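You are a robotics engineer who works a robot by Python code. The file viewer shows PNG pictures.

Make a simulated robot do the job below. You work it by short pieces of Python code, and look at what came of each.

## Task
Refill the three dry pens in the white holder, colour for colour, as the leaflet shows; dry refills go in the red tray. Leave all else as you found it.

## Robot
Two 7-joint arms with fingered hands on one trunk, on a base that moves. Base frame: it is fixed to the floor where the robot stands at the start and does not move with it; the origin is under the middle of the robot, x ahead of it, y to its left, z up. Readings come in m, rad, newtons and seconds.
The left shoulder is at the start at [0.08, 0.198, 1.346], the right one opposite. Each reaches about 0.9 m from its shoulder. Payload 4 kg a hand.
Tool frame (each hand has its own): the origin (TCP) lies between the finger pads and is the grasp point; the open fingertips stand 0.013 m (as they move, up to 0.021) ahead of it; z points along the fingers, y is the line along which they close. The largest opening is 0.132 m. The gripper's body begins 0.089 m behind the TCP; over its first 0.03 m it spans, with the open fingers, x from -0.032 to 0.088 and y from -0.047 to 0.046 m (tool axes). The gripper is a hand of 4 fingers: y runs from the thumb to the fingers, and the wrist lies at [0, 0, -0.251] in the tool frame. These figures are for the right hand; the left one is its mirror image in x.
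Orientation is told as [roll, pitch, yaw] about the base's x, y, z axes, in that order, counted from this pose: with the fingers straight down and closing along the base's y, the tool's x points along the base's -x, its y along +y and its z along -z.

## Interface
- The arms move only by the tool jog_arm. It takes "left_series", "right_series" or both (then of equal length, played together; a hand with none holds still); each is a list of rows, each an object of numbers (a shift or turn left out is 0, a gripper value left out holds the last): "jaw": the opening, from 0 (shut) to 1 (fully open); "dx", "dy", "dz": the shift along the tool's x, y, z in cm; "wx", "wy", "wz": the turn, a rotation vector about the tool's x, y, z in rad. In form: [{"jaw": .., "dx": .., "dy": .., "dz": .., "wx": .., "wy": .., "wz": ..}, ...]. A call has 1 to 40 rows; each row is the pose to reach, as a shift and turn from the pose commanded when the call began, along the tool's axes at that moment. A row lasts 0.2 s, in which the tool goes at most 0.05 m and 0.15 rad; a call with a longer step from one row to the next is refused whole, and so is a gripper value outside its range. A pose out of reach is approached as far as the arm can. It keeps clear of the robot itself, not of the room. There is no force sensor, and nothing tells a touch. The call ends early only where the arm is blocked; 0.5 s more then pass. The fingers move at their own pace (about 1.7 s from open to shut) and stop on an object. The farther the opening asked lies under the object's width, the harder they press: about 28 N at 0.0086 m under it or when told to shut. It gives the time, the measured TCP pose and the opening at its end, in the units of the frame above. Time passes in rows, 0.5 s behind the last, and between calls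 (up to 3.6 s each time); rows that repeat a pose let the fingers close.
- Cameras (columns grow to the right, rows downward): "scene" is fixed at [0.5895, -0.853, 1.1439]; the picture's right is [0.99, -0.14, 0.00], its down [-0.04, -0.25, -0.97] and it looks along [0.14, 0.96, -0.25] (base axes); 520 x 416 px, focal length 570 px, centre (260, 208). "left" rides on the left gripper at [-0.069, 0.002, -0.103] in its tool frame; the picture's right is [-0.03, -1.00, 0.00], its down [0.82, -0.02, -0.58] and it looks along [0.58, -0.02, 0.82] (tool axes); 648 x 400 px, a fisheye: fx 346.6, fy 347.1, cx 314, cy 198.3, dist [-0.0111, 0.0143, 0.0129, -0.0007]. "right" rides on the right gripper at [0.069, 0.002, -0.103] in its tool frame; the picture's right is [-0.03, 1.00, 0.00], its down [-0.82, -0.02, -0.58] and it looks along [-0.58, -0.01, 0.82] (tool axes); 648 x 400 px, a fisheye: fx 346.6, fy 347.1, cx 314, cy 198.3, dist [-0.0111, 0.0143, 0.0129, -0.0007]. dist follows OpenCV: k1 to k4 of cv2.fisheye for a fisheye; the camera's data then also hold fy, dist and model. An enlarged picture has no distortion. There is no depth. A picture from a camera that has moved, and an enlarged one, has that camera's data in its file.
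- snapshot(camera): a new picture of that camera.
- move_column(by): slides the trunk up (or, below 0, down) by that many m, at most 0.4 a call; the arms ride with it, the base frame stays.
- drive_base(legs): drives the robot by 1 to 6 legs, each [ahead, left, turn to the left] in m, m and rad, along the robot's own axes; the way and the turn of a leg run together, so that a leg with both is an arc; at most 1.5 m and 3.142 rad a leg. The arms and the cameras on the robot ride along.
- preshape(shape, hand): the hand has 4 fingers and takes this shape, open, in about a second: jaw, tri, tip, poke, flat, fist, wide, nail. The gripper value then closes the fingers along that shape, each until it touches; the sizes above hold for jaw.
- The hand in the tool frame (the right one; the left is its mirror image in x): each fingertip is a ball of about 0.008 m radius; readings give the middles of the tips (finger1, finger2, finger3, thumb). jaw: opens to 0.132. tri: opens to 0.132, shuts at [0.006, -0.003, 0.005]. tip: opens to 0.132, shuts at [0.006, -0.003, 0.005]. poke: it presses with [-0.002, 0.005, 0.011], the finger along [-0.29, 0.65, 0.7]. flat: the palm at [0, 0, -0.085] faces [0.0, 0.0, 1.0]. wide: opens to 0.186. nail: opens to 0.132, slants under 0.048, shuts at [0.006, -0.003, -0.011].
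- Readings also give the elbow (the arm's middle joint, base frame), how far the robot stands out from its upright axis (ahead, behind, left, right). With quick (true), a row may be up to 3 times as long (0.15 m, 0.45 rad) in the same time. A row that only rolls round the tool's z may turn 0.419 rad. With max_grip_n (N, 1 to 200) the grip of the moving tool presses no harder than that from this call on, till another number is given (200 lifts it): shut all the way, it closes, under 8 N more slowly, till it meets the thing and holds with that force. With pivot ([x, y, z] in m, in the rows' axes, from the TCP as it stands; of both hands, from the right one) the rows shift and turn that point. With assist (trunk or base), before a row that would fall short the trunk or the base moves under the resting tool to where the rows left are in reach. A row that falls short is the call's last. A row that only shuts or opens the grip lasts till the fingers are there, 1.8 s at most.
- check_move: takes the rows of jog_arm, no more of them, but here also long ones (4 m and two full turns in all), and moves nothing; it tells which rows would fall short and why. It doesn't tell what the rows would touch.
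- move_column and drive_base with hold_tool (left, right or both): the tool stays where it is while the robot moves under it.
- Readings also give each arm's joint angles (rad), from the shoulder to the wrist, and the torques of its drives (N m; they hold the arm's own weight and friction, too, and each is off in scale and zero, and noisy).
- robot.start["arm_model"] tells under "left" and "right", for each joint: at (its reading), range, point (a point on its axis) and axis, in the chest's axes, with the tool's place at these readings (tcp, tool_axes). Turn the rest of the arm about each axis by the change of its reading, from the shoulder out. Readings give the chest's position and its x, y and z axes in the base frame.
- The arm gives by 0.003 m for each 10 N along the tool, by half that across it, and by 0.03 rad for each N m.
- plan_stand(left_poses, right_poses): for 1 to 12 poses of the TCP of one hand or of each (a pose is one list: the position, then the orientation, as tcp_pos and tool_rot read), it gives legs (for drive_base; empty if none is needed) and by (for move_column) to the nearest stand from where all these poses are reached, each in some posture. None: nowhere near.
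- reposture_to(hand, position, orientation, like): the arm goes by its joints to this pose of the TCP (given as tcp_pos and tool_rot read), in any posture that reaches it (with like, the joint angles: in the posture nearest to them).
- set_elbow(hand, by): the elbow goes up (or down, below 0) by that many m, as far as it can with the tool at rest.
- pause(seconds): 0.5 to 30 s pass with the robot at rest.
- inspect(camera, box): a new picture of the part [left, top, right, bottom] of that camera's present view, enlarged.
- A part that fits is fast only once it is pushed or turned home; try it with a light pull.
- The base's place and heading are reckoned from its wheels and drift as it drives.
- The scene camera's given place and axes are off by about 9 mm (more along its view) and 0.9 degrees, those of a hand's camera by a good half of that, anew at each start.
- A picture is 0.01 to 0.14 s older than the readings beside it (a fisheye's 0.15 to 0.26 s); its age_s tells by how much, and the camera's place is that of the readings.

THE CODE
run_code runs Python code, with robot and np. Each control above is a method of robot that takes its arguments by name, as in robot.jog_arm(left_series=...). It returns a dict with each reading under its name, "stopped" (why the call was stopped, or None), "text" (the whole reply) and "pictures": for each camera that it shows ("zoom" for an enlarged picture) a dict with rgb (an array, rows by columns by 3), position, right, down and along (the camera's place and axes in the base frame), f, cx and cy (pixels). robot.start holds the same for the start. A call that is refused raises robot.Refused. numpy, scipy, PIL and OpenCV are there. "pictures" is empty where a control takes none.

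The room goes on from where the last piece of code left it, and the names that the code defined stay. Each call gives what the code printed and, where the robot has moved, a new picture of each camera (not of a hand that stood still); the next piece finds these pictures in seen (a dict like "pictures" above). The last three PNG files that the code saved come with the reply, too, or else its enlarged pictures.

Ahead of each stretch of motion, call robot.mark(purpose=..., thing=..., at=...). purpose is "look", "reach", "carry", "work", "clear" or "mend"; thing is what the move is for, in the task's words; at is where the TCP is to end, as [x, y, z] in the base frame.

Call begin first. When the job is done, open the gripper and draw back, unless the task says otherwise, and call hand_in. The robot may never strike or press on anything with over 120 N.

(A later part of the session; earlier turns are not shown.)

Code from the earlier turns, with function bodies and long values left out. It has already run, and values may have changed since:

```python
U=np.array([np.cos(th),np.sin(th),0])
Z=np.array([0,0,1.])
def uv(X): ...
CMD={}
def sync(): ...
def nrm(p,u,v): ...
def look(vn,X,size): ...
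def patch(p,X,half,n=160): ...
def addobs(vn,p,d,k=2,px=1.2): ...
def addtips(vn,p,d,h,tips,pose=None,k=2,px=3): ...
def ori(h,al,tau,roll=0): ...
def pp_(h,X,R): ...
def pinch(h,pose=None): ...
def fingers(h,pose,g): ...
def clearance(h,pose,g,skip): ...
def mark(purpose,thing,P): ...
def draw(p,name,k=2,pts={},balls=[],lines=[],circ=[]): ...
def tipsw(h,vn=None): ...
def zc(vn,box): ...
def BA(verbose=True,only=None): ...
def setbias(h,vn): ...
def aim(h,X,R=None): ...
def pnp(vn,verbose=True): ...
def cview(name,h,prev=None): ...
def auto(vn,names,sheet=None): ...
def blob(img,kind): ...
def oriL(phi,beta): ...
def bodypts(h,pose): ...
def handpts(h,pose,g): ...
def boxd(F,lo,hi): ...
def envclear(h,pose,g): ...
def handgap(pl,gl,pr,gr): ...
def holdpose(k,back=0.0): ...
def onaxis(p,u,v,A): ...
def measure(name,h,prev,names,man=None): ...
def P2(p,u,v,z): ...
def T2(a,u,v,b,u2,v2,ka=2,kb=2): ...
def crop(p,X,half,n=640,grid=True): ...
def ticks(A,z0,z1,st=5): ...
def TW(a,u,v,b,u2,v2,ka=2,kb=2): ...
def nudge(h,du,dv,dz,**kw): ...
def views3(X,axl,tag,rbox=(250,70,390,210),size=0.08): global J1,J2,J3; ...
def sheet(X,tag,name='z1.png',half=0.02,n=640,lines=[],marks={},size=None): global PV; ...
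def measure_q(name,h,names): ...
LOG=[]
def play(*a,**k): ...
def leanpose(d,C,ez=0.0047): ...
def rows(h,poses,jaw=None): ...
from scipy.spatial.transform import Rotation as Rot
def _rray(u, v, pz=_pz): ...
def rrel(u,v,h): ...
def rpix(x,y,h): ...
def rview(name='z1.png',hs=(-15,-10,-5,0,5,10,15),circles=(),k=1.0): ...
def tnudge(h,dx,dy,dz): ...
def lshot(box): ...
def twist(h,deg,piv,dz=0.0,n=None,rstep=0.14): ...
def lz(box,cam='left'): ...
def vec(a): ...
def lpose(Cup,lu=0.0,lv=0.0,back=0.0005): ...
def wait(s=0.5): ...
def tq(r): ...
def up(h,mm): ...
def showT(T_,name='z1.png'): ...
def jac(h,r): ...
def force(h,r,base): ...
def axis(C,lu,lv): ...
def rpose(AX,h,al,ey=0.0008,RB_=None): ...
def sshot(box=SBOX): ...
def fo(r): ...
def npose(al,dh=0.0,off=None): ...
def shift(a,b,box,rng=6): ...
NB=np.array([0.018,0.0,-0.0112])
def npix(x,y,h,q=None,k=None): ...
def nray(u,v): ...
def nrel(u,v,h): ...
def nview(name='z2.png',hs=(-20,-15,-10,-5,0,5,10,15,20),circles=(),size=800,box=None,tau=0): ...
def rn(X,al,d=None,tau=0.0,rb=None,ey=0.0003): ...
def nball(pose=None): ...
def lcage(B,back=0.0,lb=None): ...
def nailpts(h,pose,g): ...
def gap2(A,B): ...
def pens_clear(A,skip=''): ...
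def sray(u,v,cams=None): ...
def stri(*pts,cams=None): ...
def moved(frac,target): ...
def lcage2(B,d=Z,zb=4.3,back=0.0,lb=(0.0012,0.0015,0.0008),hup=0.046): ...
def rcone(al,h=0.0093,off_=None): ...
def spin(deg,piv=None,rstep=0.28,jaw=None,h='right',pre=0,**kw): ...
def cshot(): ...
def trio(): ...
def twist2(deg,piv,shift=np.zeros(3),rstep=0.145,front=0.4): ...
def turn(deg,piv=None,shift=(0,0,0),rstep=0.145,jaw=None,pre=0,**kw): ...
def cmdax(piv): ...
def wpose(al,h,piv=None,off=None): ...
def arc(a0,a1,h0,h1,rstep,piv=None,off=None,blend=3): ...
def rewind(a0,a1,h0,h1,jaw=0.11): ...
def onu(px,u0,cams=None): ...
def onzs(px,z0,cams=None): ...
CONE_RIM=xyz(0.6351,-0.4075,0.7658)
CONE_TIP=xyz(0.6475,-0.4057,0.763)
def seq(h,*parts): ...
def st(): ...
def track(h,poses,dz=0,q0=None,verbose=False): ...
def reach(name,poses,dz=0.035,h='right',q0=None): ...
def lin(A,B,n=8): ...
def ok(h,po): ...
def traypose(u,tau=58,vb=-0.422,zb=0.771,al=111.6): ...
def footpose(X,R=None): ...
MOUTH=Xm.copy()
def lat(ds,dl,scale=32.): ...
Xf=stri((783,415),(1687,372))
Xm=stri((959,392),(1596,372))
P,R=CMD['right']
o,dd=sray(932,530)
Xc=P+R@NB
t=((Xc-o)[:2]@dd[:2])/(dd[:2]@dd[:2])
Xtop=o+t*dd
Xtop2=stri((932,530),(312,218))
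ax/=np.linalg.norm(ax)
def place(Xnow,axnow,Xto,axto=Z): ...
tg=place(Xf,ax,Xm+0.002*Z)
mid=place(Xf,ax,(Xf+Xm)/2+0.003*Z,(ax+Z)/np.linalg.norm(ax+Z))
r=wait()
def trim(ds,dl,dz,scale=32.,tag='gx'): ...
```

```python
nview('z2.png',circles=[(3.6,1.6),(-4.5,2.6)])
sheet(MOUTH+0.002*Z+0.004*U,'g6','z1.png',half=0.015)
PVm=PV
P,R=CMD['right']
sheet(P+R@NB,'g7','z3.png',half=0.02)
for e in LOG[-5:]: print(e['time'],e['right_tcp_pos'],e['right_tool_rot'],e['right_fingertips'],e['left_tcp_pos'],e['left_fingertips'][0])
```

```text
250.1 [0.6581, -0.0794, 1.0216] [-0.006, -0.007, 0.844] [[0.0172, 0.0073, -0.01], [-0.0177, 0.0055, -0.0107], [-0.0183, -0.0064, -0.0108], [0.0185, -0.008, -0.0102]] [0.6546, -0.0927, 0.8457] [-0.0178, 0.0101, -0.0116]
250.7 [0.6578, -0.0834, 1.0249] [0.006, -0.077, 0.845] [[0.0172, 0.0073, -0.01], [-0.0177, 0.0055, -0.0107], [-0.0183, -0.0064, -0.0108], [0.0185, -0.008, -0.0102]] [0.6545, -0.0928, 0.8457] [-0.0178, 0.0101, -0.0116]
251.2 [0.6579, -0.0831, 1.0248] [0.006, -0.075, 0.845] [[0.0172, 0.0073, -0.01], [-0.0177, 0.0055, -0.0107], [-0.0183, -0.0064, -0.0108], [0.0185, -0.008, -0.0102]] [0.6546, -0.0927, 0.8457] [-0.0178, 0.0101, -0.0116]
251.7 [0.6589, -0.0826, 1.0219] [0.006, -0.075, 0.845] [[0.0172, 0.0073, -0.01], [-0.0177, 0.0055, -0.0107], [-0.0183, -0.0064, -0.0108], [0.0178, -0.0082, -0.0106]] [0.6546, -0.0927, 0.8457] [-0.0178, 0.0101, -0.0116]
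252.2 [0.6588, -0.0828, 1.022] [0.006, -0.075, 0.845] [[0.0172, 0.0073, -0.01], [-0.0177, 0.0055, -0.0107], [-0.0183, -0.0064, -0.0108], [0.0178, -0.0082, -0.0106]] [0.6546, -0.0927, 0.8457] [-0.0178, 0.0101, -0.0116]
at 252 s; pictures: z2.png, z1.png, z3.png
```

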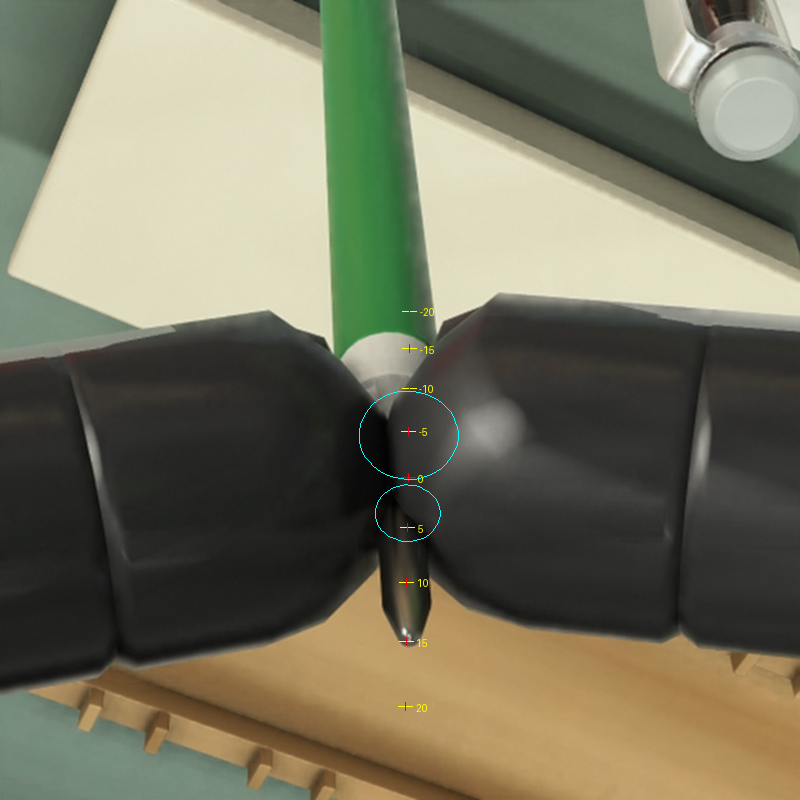

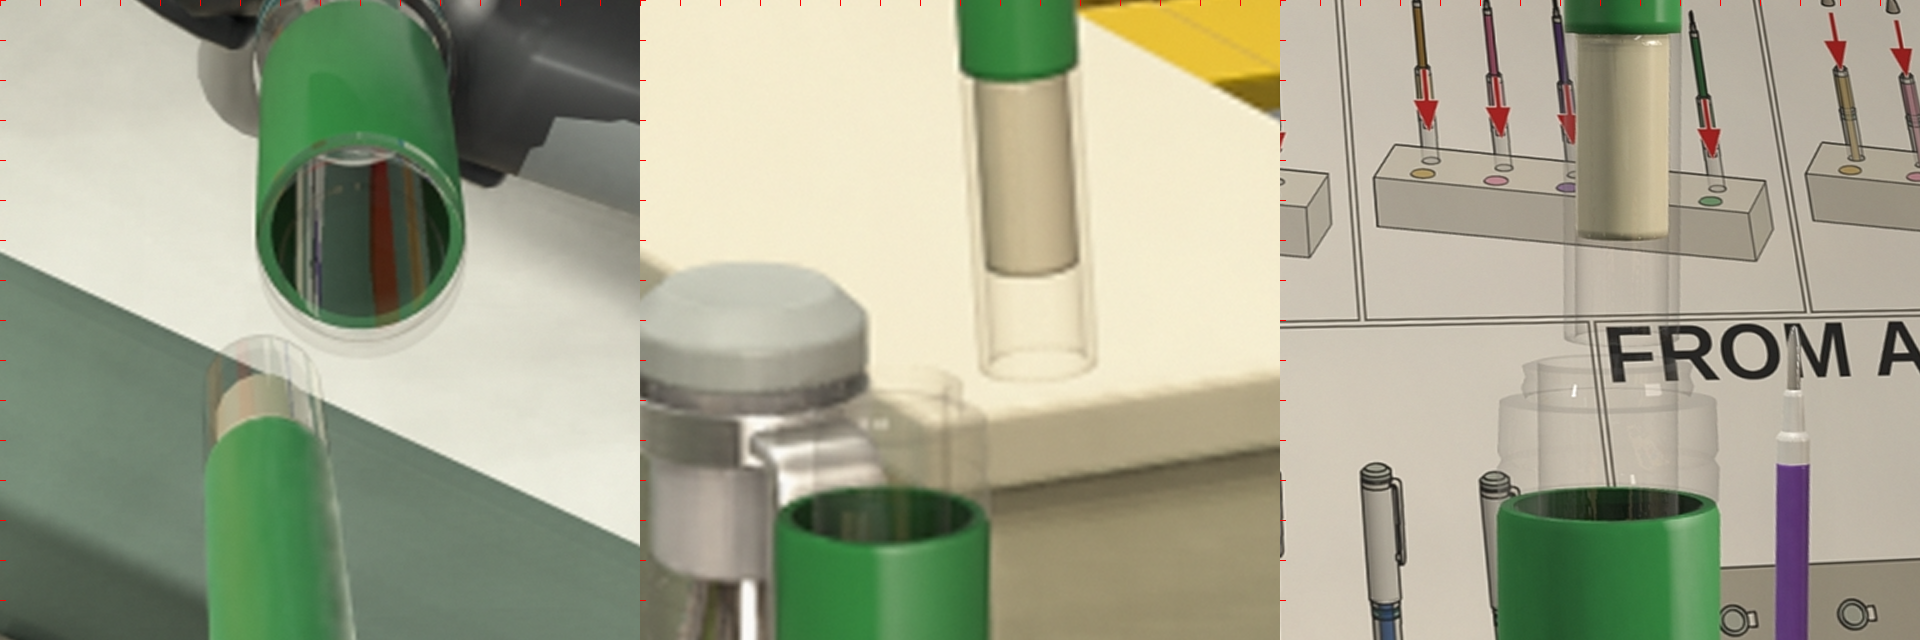

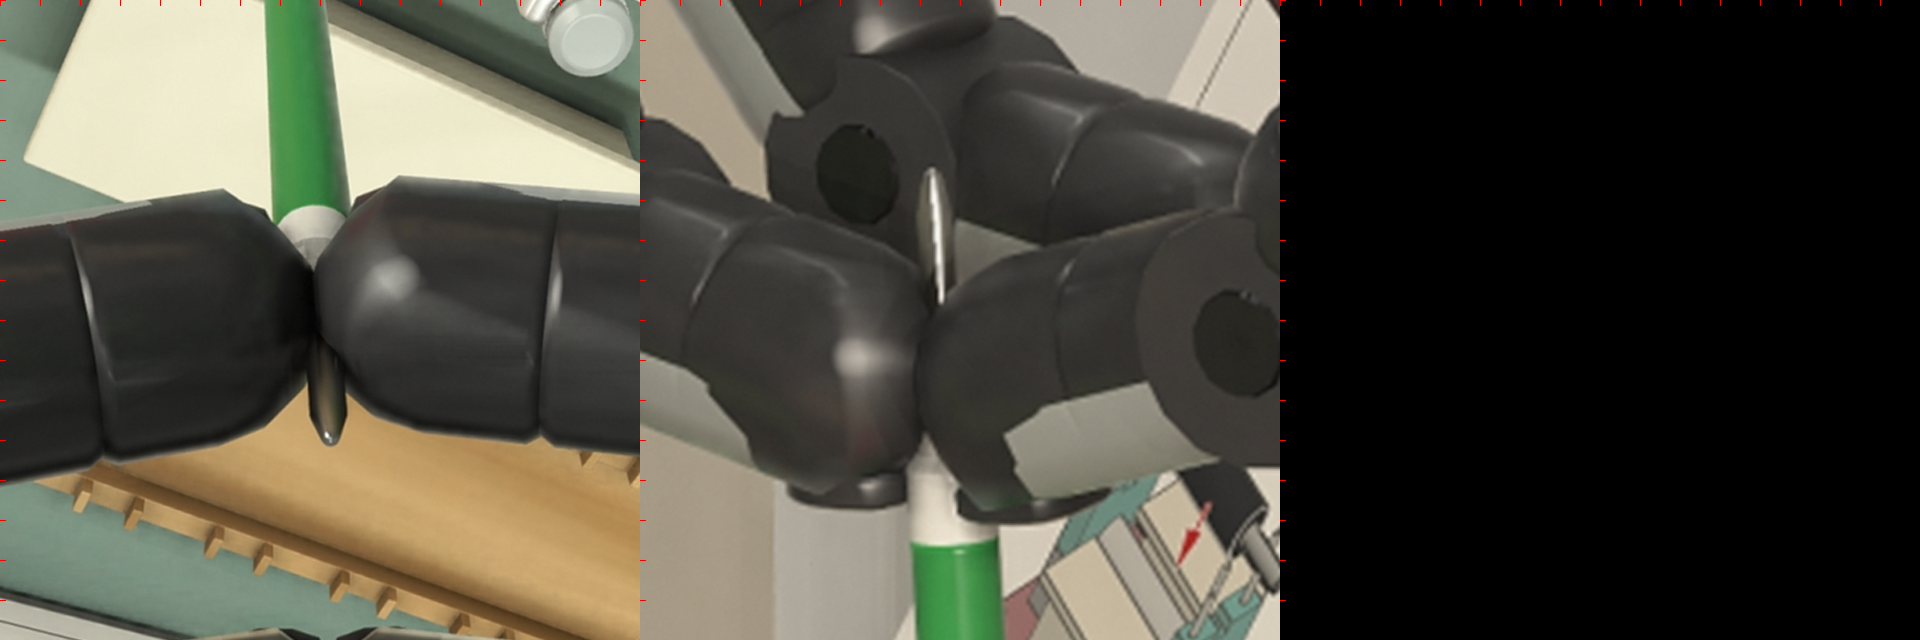

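```python
Xf=stri((1039,362),(1623,338),cams=PVm); Xm=stri((883,385),(1607,365),cams=PVm)
Xtop2=stri((956,540),(315,232))
ax=Xtop2-Xf; ax/=np.linalg.norm(ax); print('axis',uv(ax),np.degrees(np.arccos(ax[2])))
p0=up('right',3.5)
tg=place(Xf,ax,Xm+0.0045*Z)
r=play(right=[p0,tg,tg],quiet=True); r=wait(); fo(r); print(r['right_joint angles'])
sheet(MOUTH+0.002*Z,'g8','z1.png',half=0.01)
nview('z2.png',circles=[(3.6,1.6),(-4.5,2.6)])
```

```text
uvz [ 0.5743 -0.3289  0.9163] res [0.4, 0.4]
uvz [ 0.567  -0.3271  0.9157] res [0.5, 0.5]
uvz [ 0.5694 -0.3264  1.0192] res [0.8, 0.8]
axis [-0.0477  0.0244  0.9986] 3.070969381870416
253.6 L [ 0.7  0.2 -0.3] R [-0.4 -0.1  0.9] j7 0.2 gap 0.0 [0.0172, 0.0073, -0.01] [0.0178, -0.0082, -0.0106]
[-0.192, -0.787, 1.491, 1.353, 2.039, 2.726, 0.131]
at 254 s; pictures: scene, right, z1.png, z2.png
```

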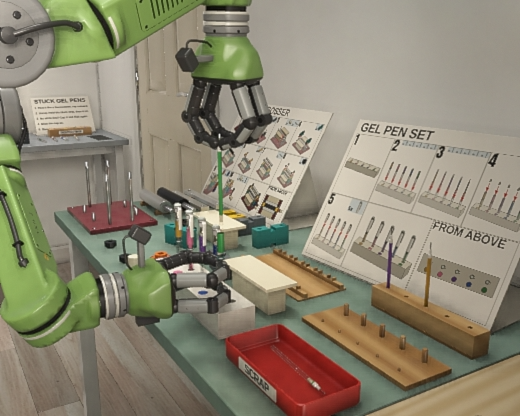

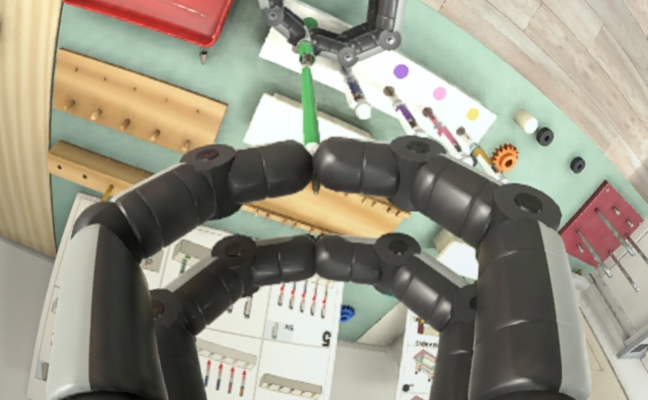

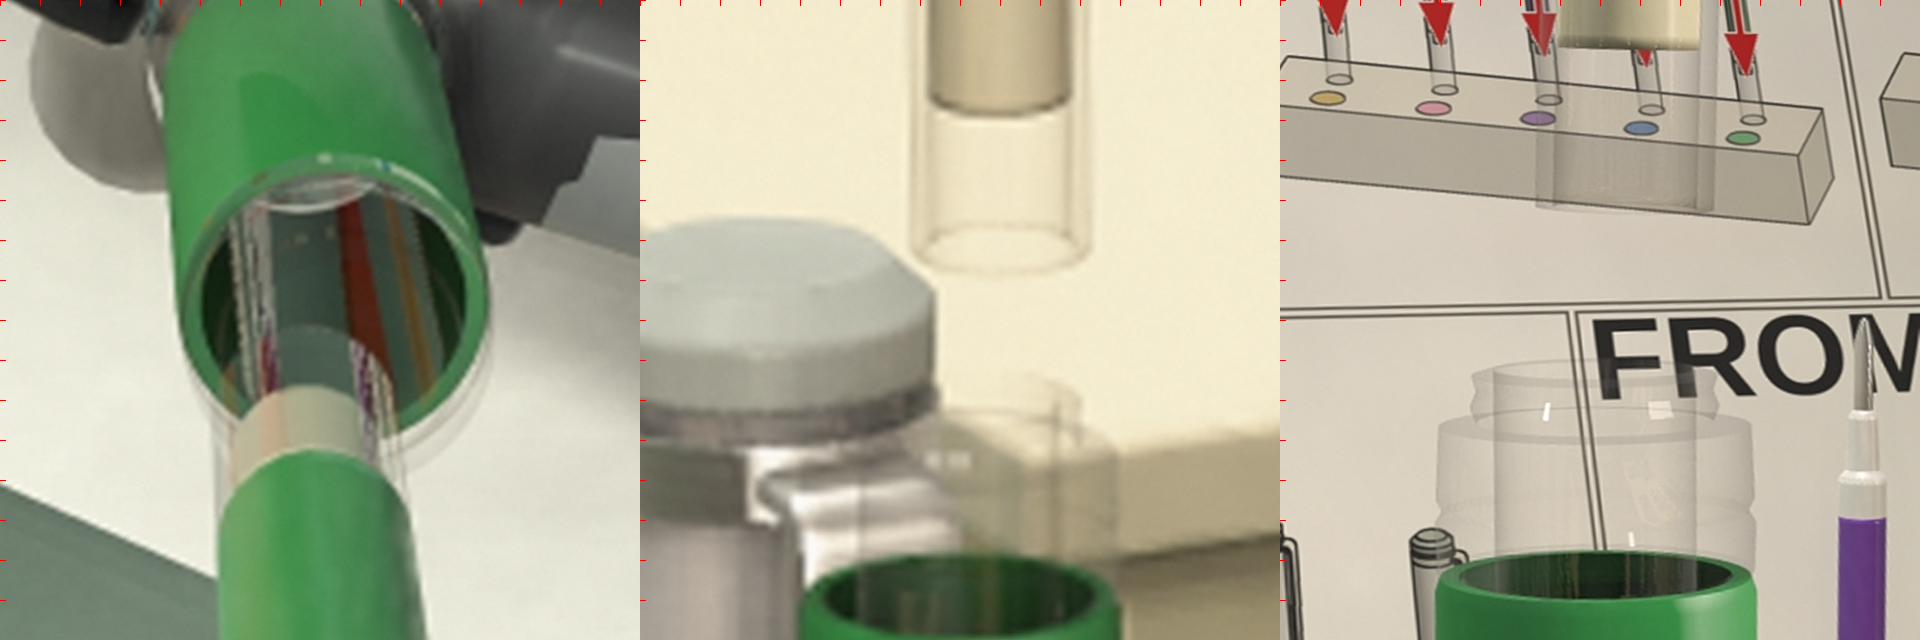

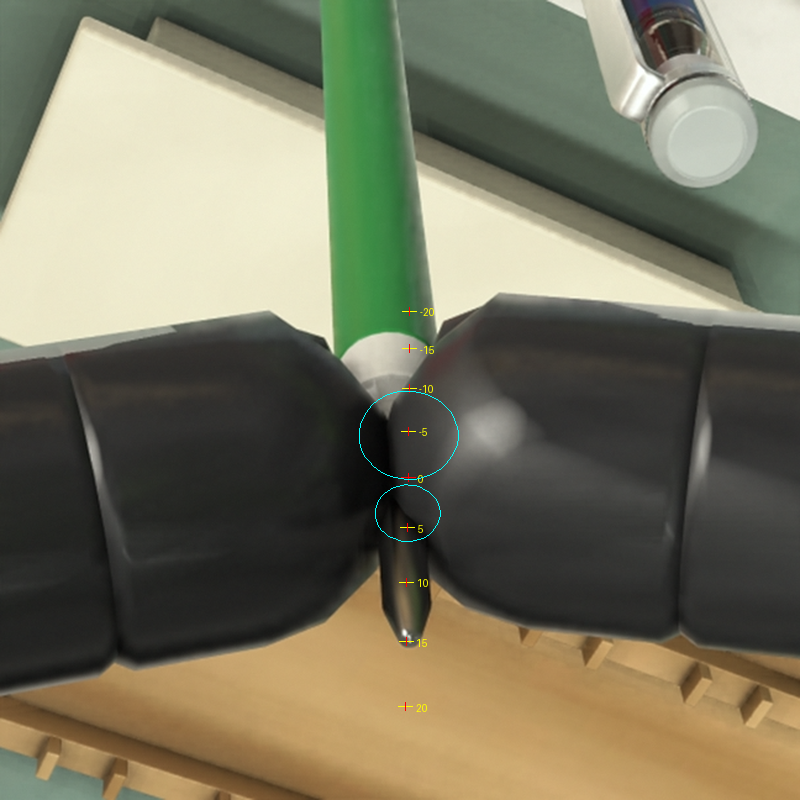

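```python
trim(41,30,-1.5); print(LOG[-1]['right_tcp_pos'],LOG[-2]['right_tcp_pos'],LOG[-3]['right_tcp_pos'])
```

```text
err [ 0.9003 -1.0697]
254.8 L [ 1.5  0.3 -0.3] R [-0.7 -0.2  0.8] j7 0.23 gap 0.0 [0.0172, 0.0073, -0.01] [0.0178, -0.0082, -0.0106]
[0.6568, -0.0832, 1.025] [0.6567, -0.0829, 1.0254] [0.6582, -0.0838, 1.0275]
at 255 s; pictures: scene, z1.png
```

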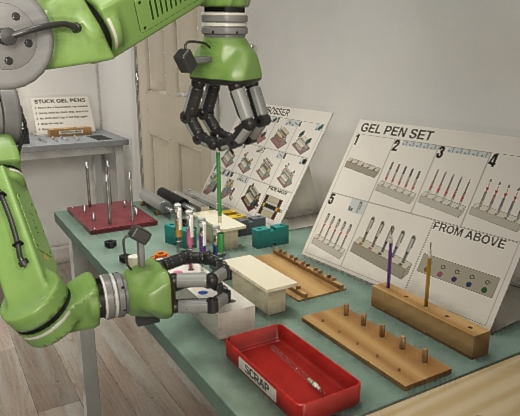

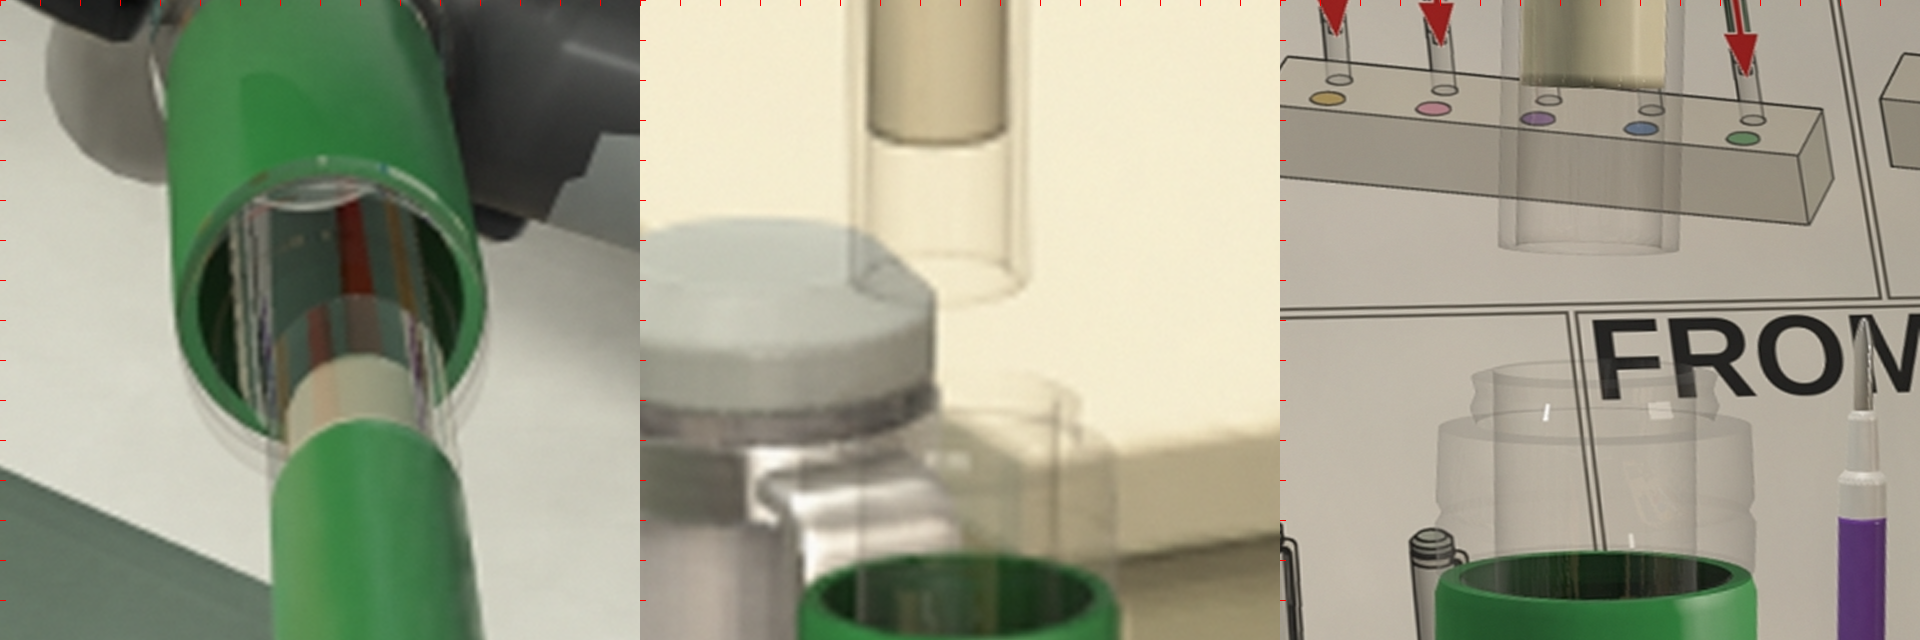

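```python
trim(-15,-5,-1.5); print(LOG[-1]['right_tcp_pos'],LOG[-2]['right_tcp_pos'],LOG[-3]['right_tcp_pos'])
```

```text
err [-0.4167  0.2149]
255.9 L [-0.2  0.3 -0.2] R [-0.1 -0.1  0.3] j7 0.2 gap 0.0 [0.0172, 0.0073, -0.01] [0.0178, -0.0082, -0.0106]
[0.6575, -0.0841, 1.024] [0.6576, -0.084, 1.024] [0.6568, -0.0832, 1.025]
at 256 s; pictures: scene, z1.png
```

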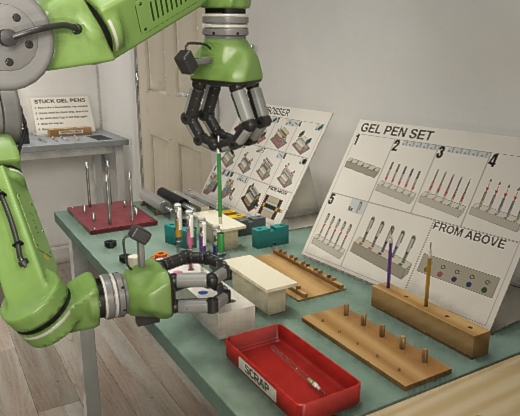

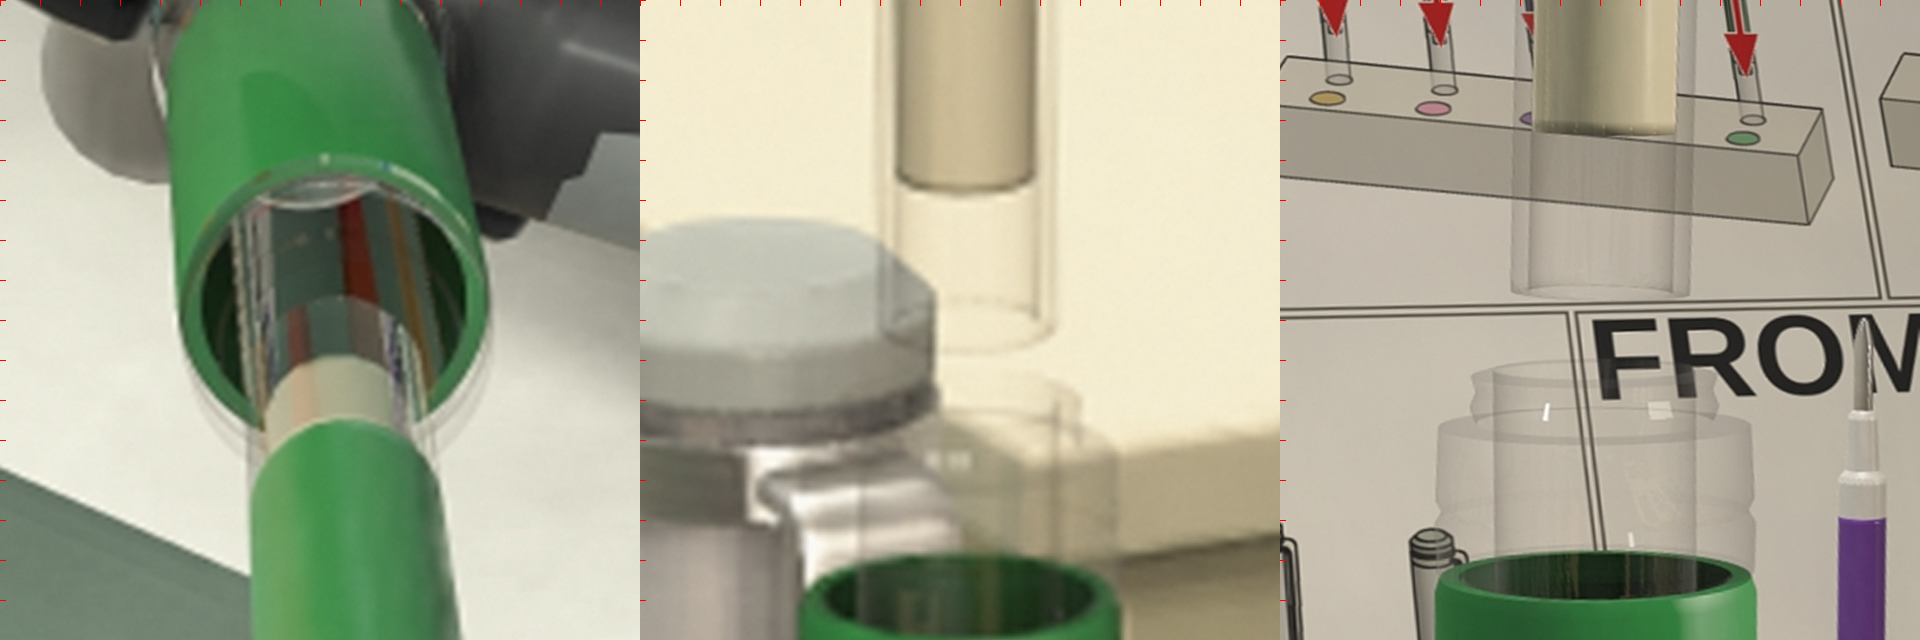

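```python
trim(4,4,-1.3); print(LOG[-1]['right_tcp_pos'],LOG[-2]['right_tcp_pos'],LOG[-3]['right_tcp_pos'])
```

```text
err [ 0.0722 -0.1361]
256.8 L [ 0.9  0.2 -0.4] R [0.2 0.  0.2] j7 0.17 gap 0.0 [0.0172, 0.0073, -0.01] [0.0178, -0.0082, -0.0106]
[0.6595, -0.0834, 1.0224] [0.6593, -0.0833, 1.0222] [0.6575, -0.0841, 1.024]
at 257 s; pictures: scene, z1.png
```

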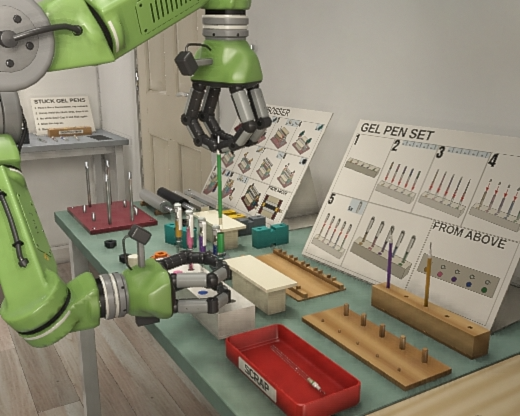

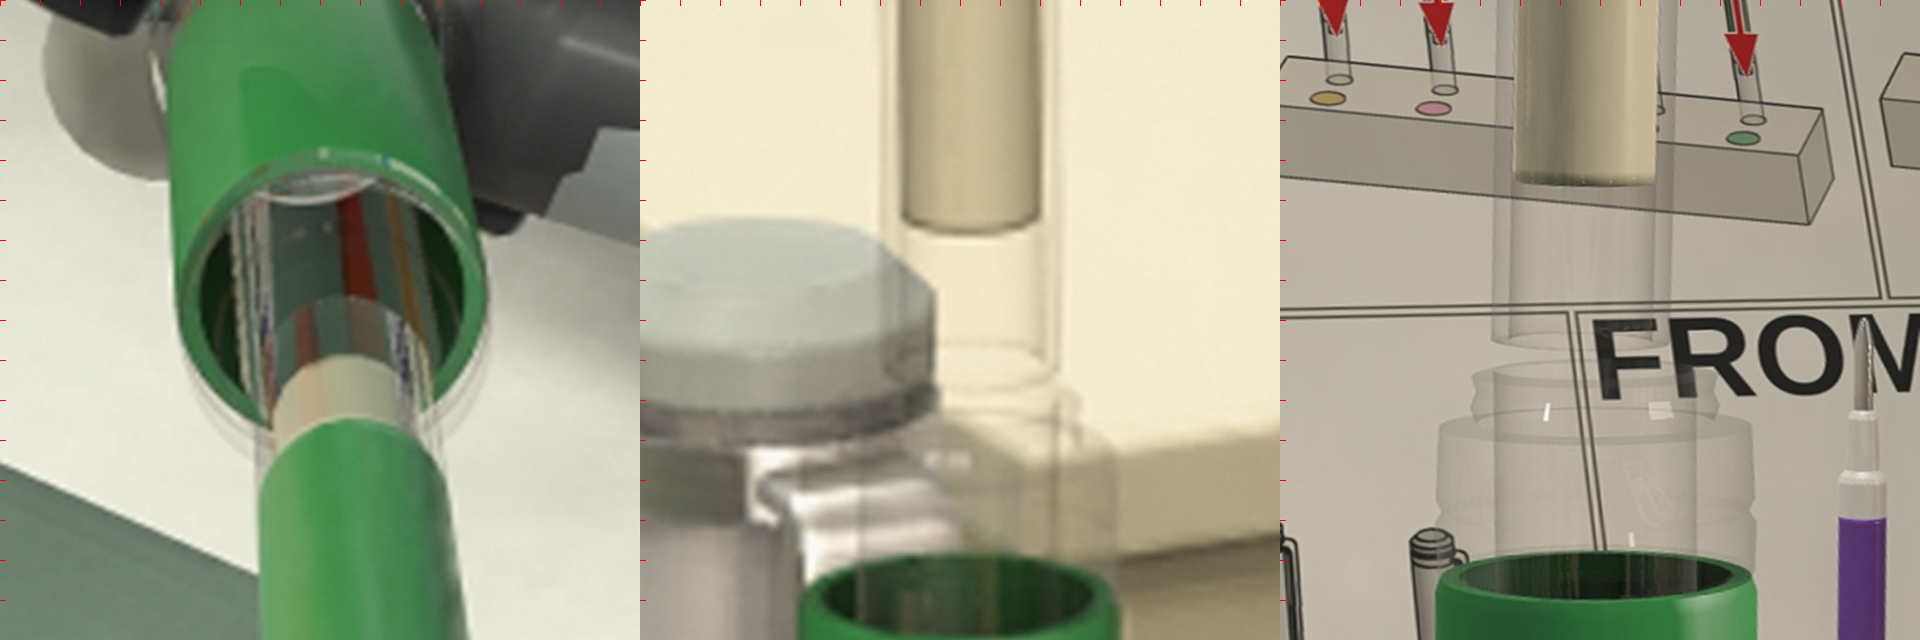

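```python
trim(9,-10,-0.3); print(LOG[-1]['right_tcp_pos'],LOG[-2]['right_tcp_pos'],LOG[-3]['right_tcp_pos'])
```

```text
err [0.4399 0.2551]
258.0 L [-0.2  0.4 -0.1] R [-0.2 -0.1  0.4] j7 0.19 gap 0.0 [0.0172, 0.0073, -0.01] [0.0178, -0.0082, -0.0106]
[0.6588, -0.0838, 1.0225] [0.6589, -0.0838, 1.0222] [0.6595, -0.0834, 1.0224]
at 258 s; pictures: scene, z1.png
```

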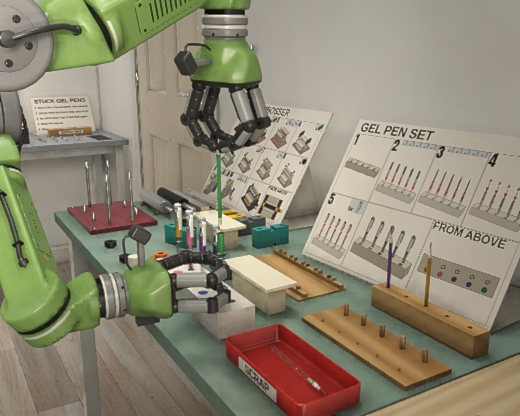

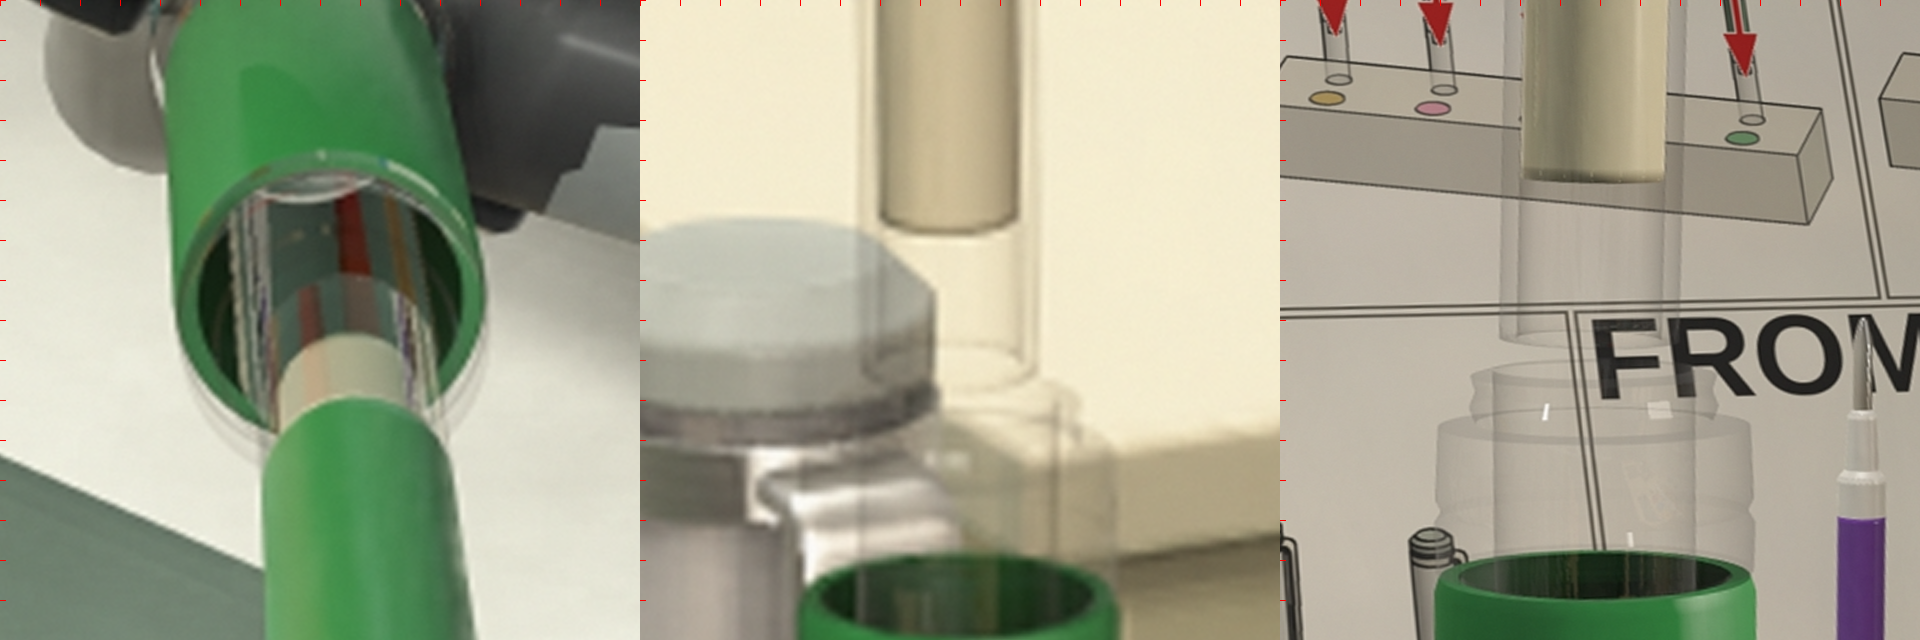

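```python
r=play(right=[up('right',-1.2),up('right',-2.6)],quiet=True); r=wait(); fo(r)
sheet(MOUTH+0.002*Z,'h1','z1.png',half=0.01)
```

```text
259.0 L [-0.4  0.4 -0.3] R [-0.4 -0.1  0.5] j7 0.21 gap 0.0 [0.0172, 0.0073, -0.01] [0.0178, -0.0082, -0.0106]
at 259 s; pictures: scene, z1.png
```

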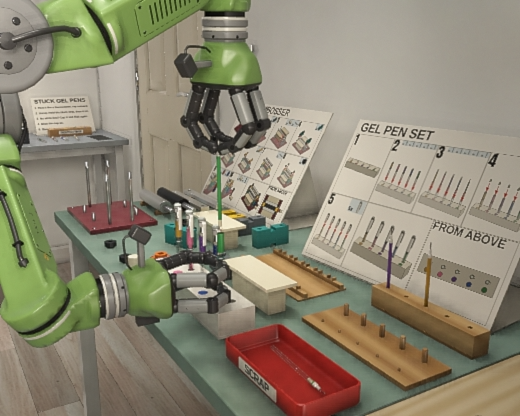

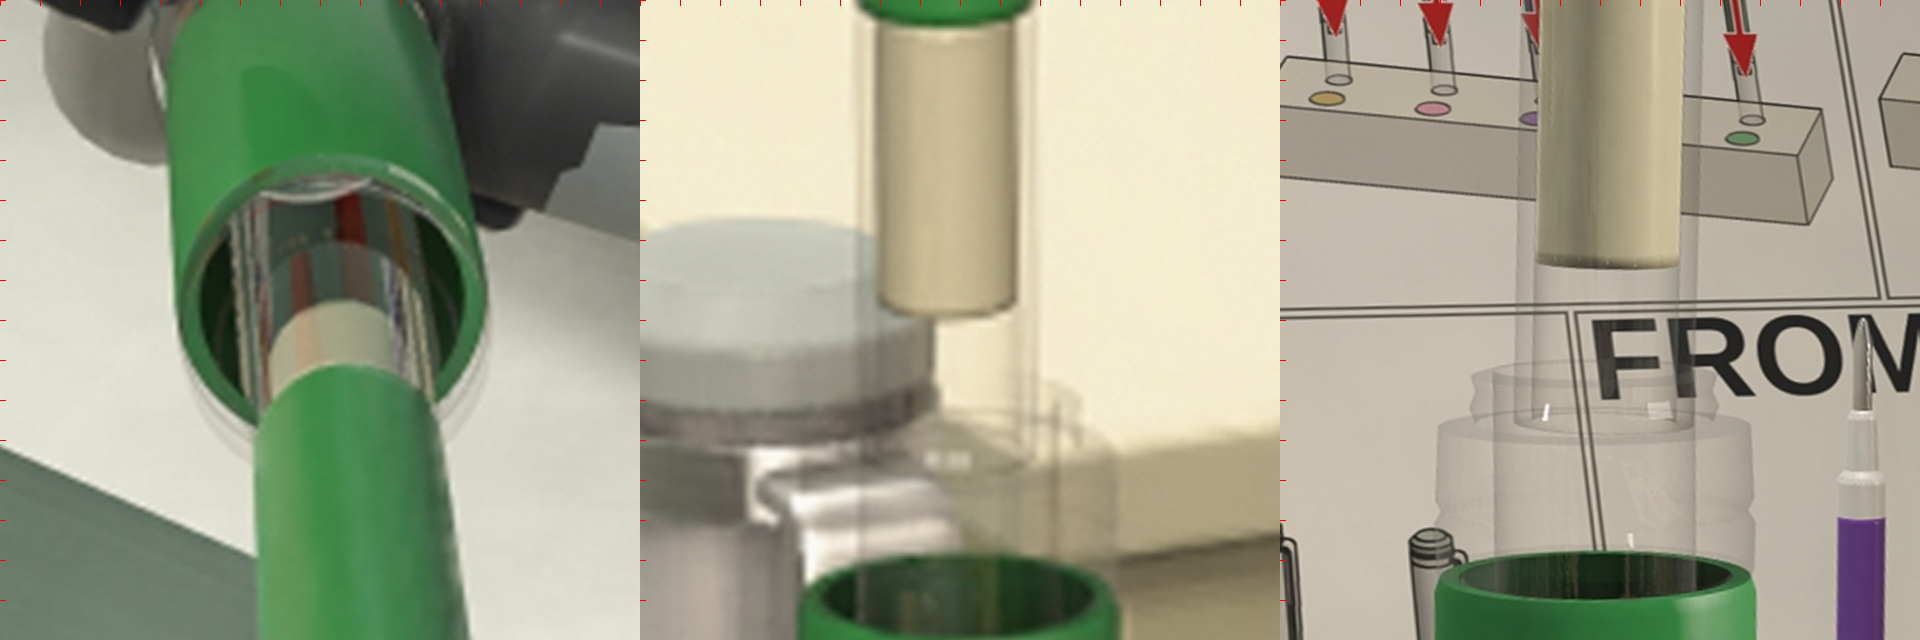

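```python
e=lat(-1.3*32,2.2*32); print(e)
P,R=CMD['right']
way=[(P+vec(np.r_[-e*0.15,-8]/1000),R),(P+vec(np.r_[-e,-35]/1000),R),(P+vec(np.r_[-e,-99.5]/1000),R)]
po=seq('right',(way[:1],dict(step=0.004,ease=False)),(way[1:],dict(step=0.018)))
mark('carry','new green refill',po[-1][0])
r=play(right=po,quiet=True); r=wait(); fo(r); print(r['stopped'],r['left_fingertips'])
sheet(MOUTH+0.002*Z,'h2','z1.png',half=0.02)
sheet(MOUTH-0.05*Z,'h3','z2.png',half=0.08)
```

```text
[-2.3864 -1.8929]
261.8 L [-0.   0.5  0.1] R [-0.1 -0.   0.1] j7 0.21 gap 0.0 [0.0172, 0.0073, -0.01] [0.0178, -0.0082, -0.0106]
None [[-0.0178, 0.0101, -0.0116], [0.0182, 0.0103, -0.0122], [0.0175, -0.0092, -0.0123], [-0.0186, -0.0105, -0.012]]
at 262 s; pictures: scene, right, z1.png, z2.png
```

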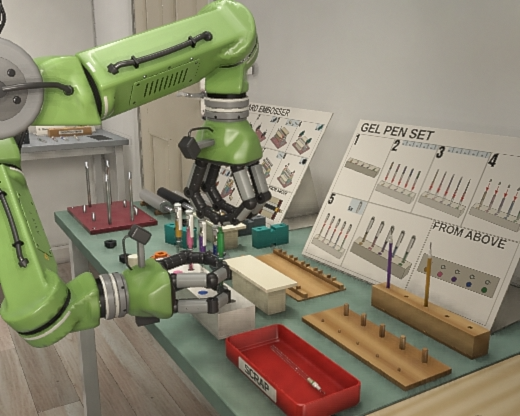

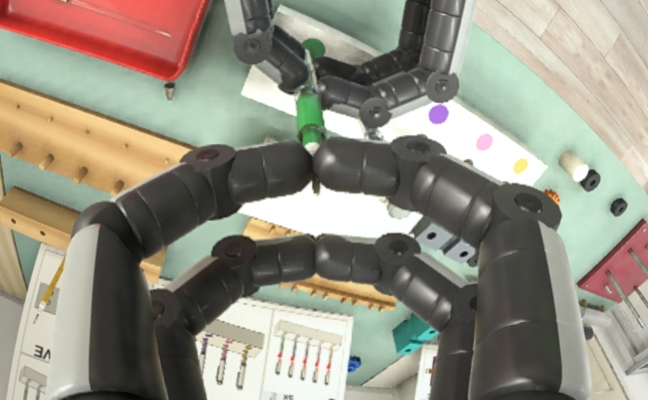

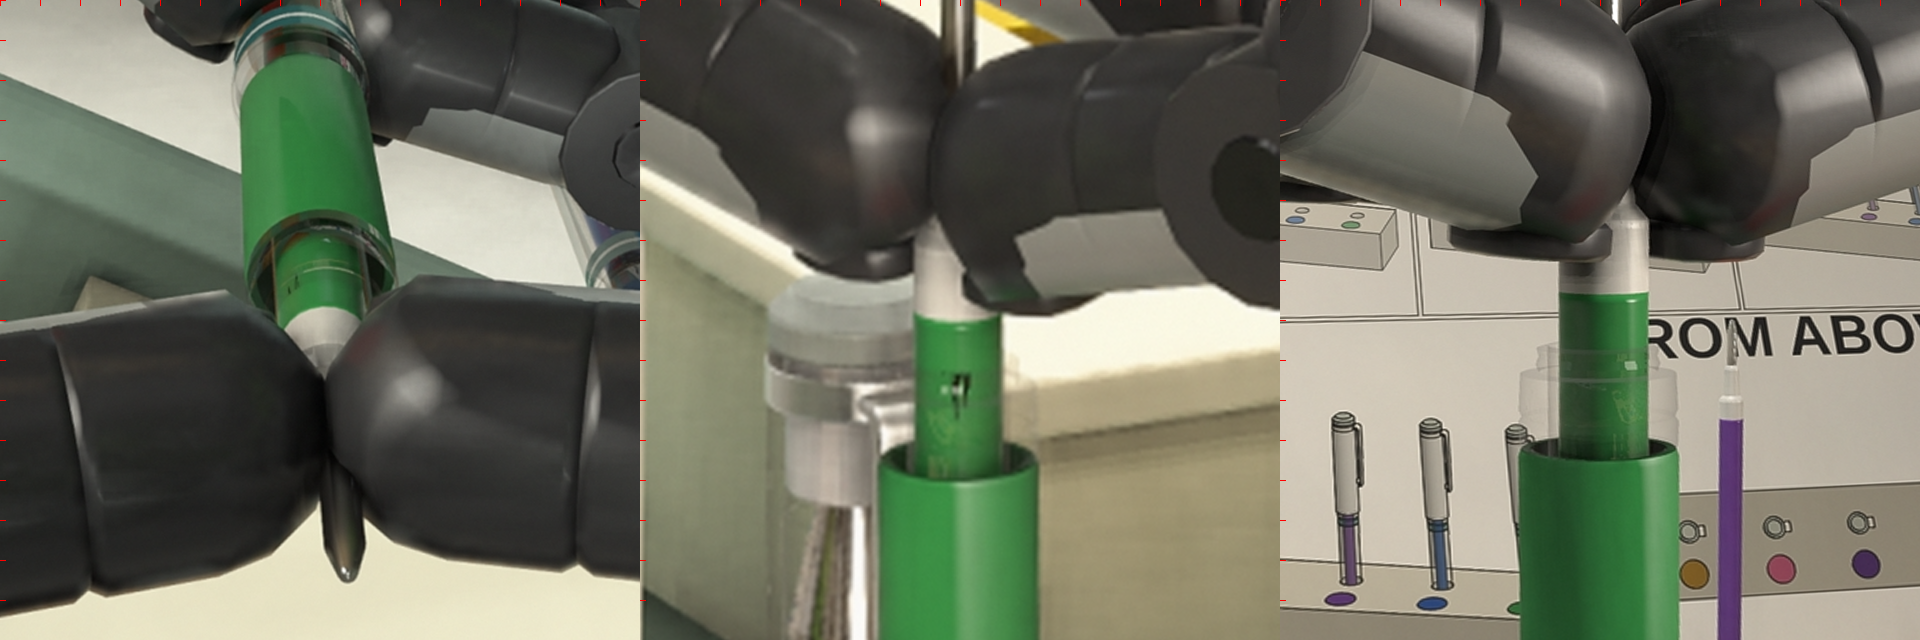

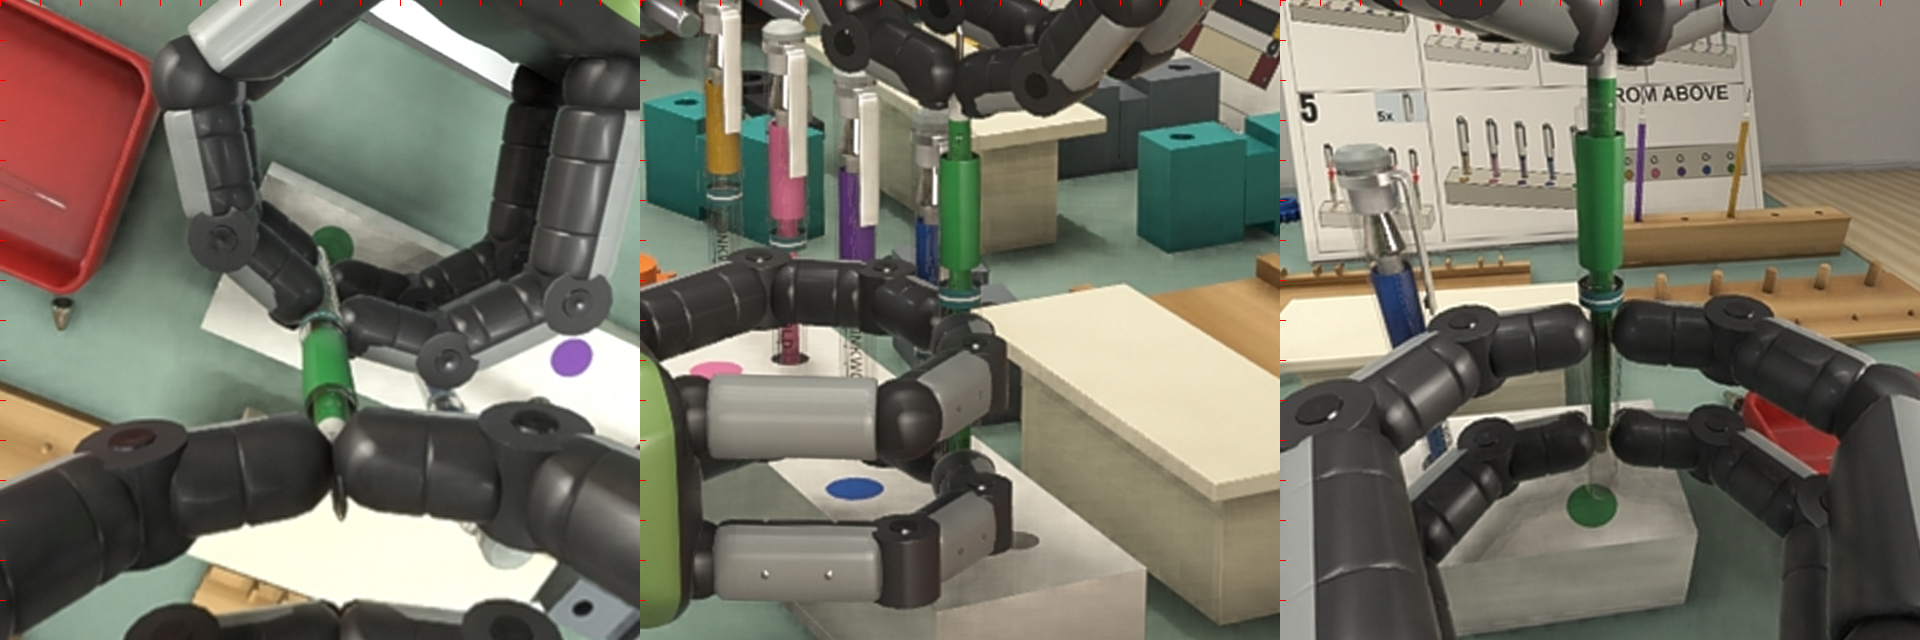

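```python
mark('clear','new green refill',CMD['right'][0])
r=play(right=[CMD['right']],rjaw=0.1,quiet=True); r=wait(); fo(r)
sheet(MOUTH+0.002*Z,'h4','z1.png',half=0.02)
sheet((CONE_RIM+CONE_TIP)/2,'h5','z2.png',half=0.015); PVc=PV
sheet((CONE_RIM+CONE_TIP)/2,'h6','z3.png',half=0.08)
```

```text
263.7 L [-0.2  0.5 -0.1] R [-0.1 -0.   0.1] j7 0.21 gap 0.0128 [0.018, 0.014, -0.0115] [0.019, -0.0143, -0.0109]
at 264 s; pictures: scene, right, z1.png, z2.png, z3.png
```

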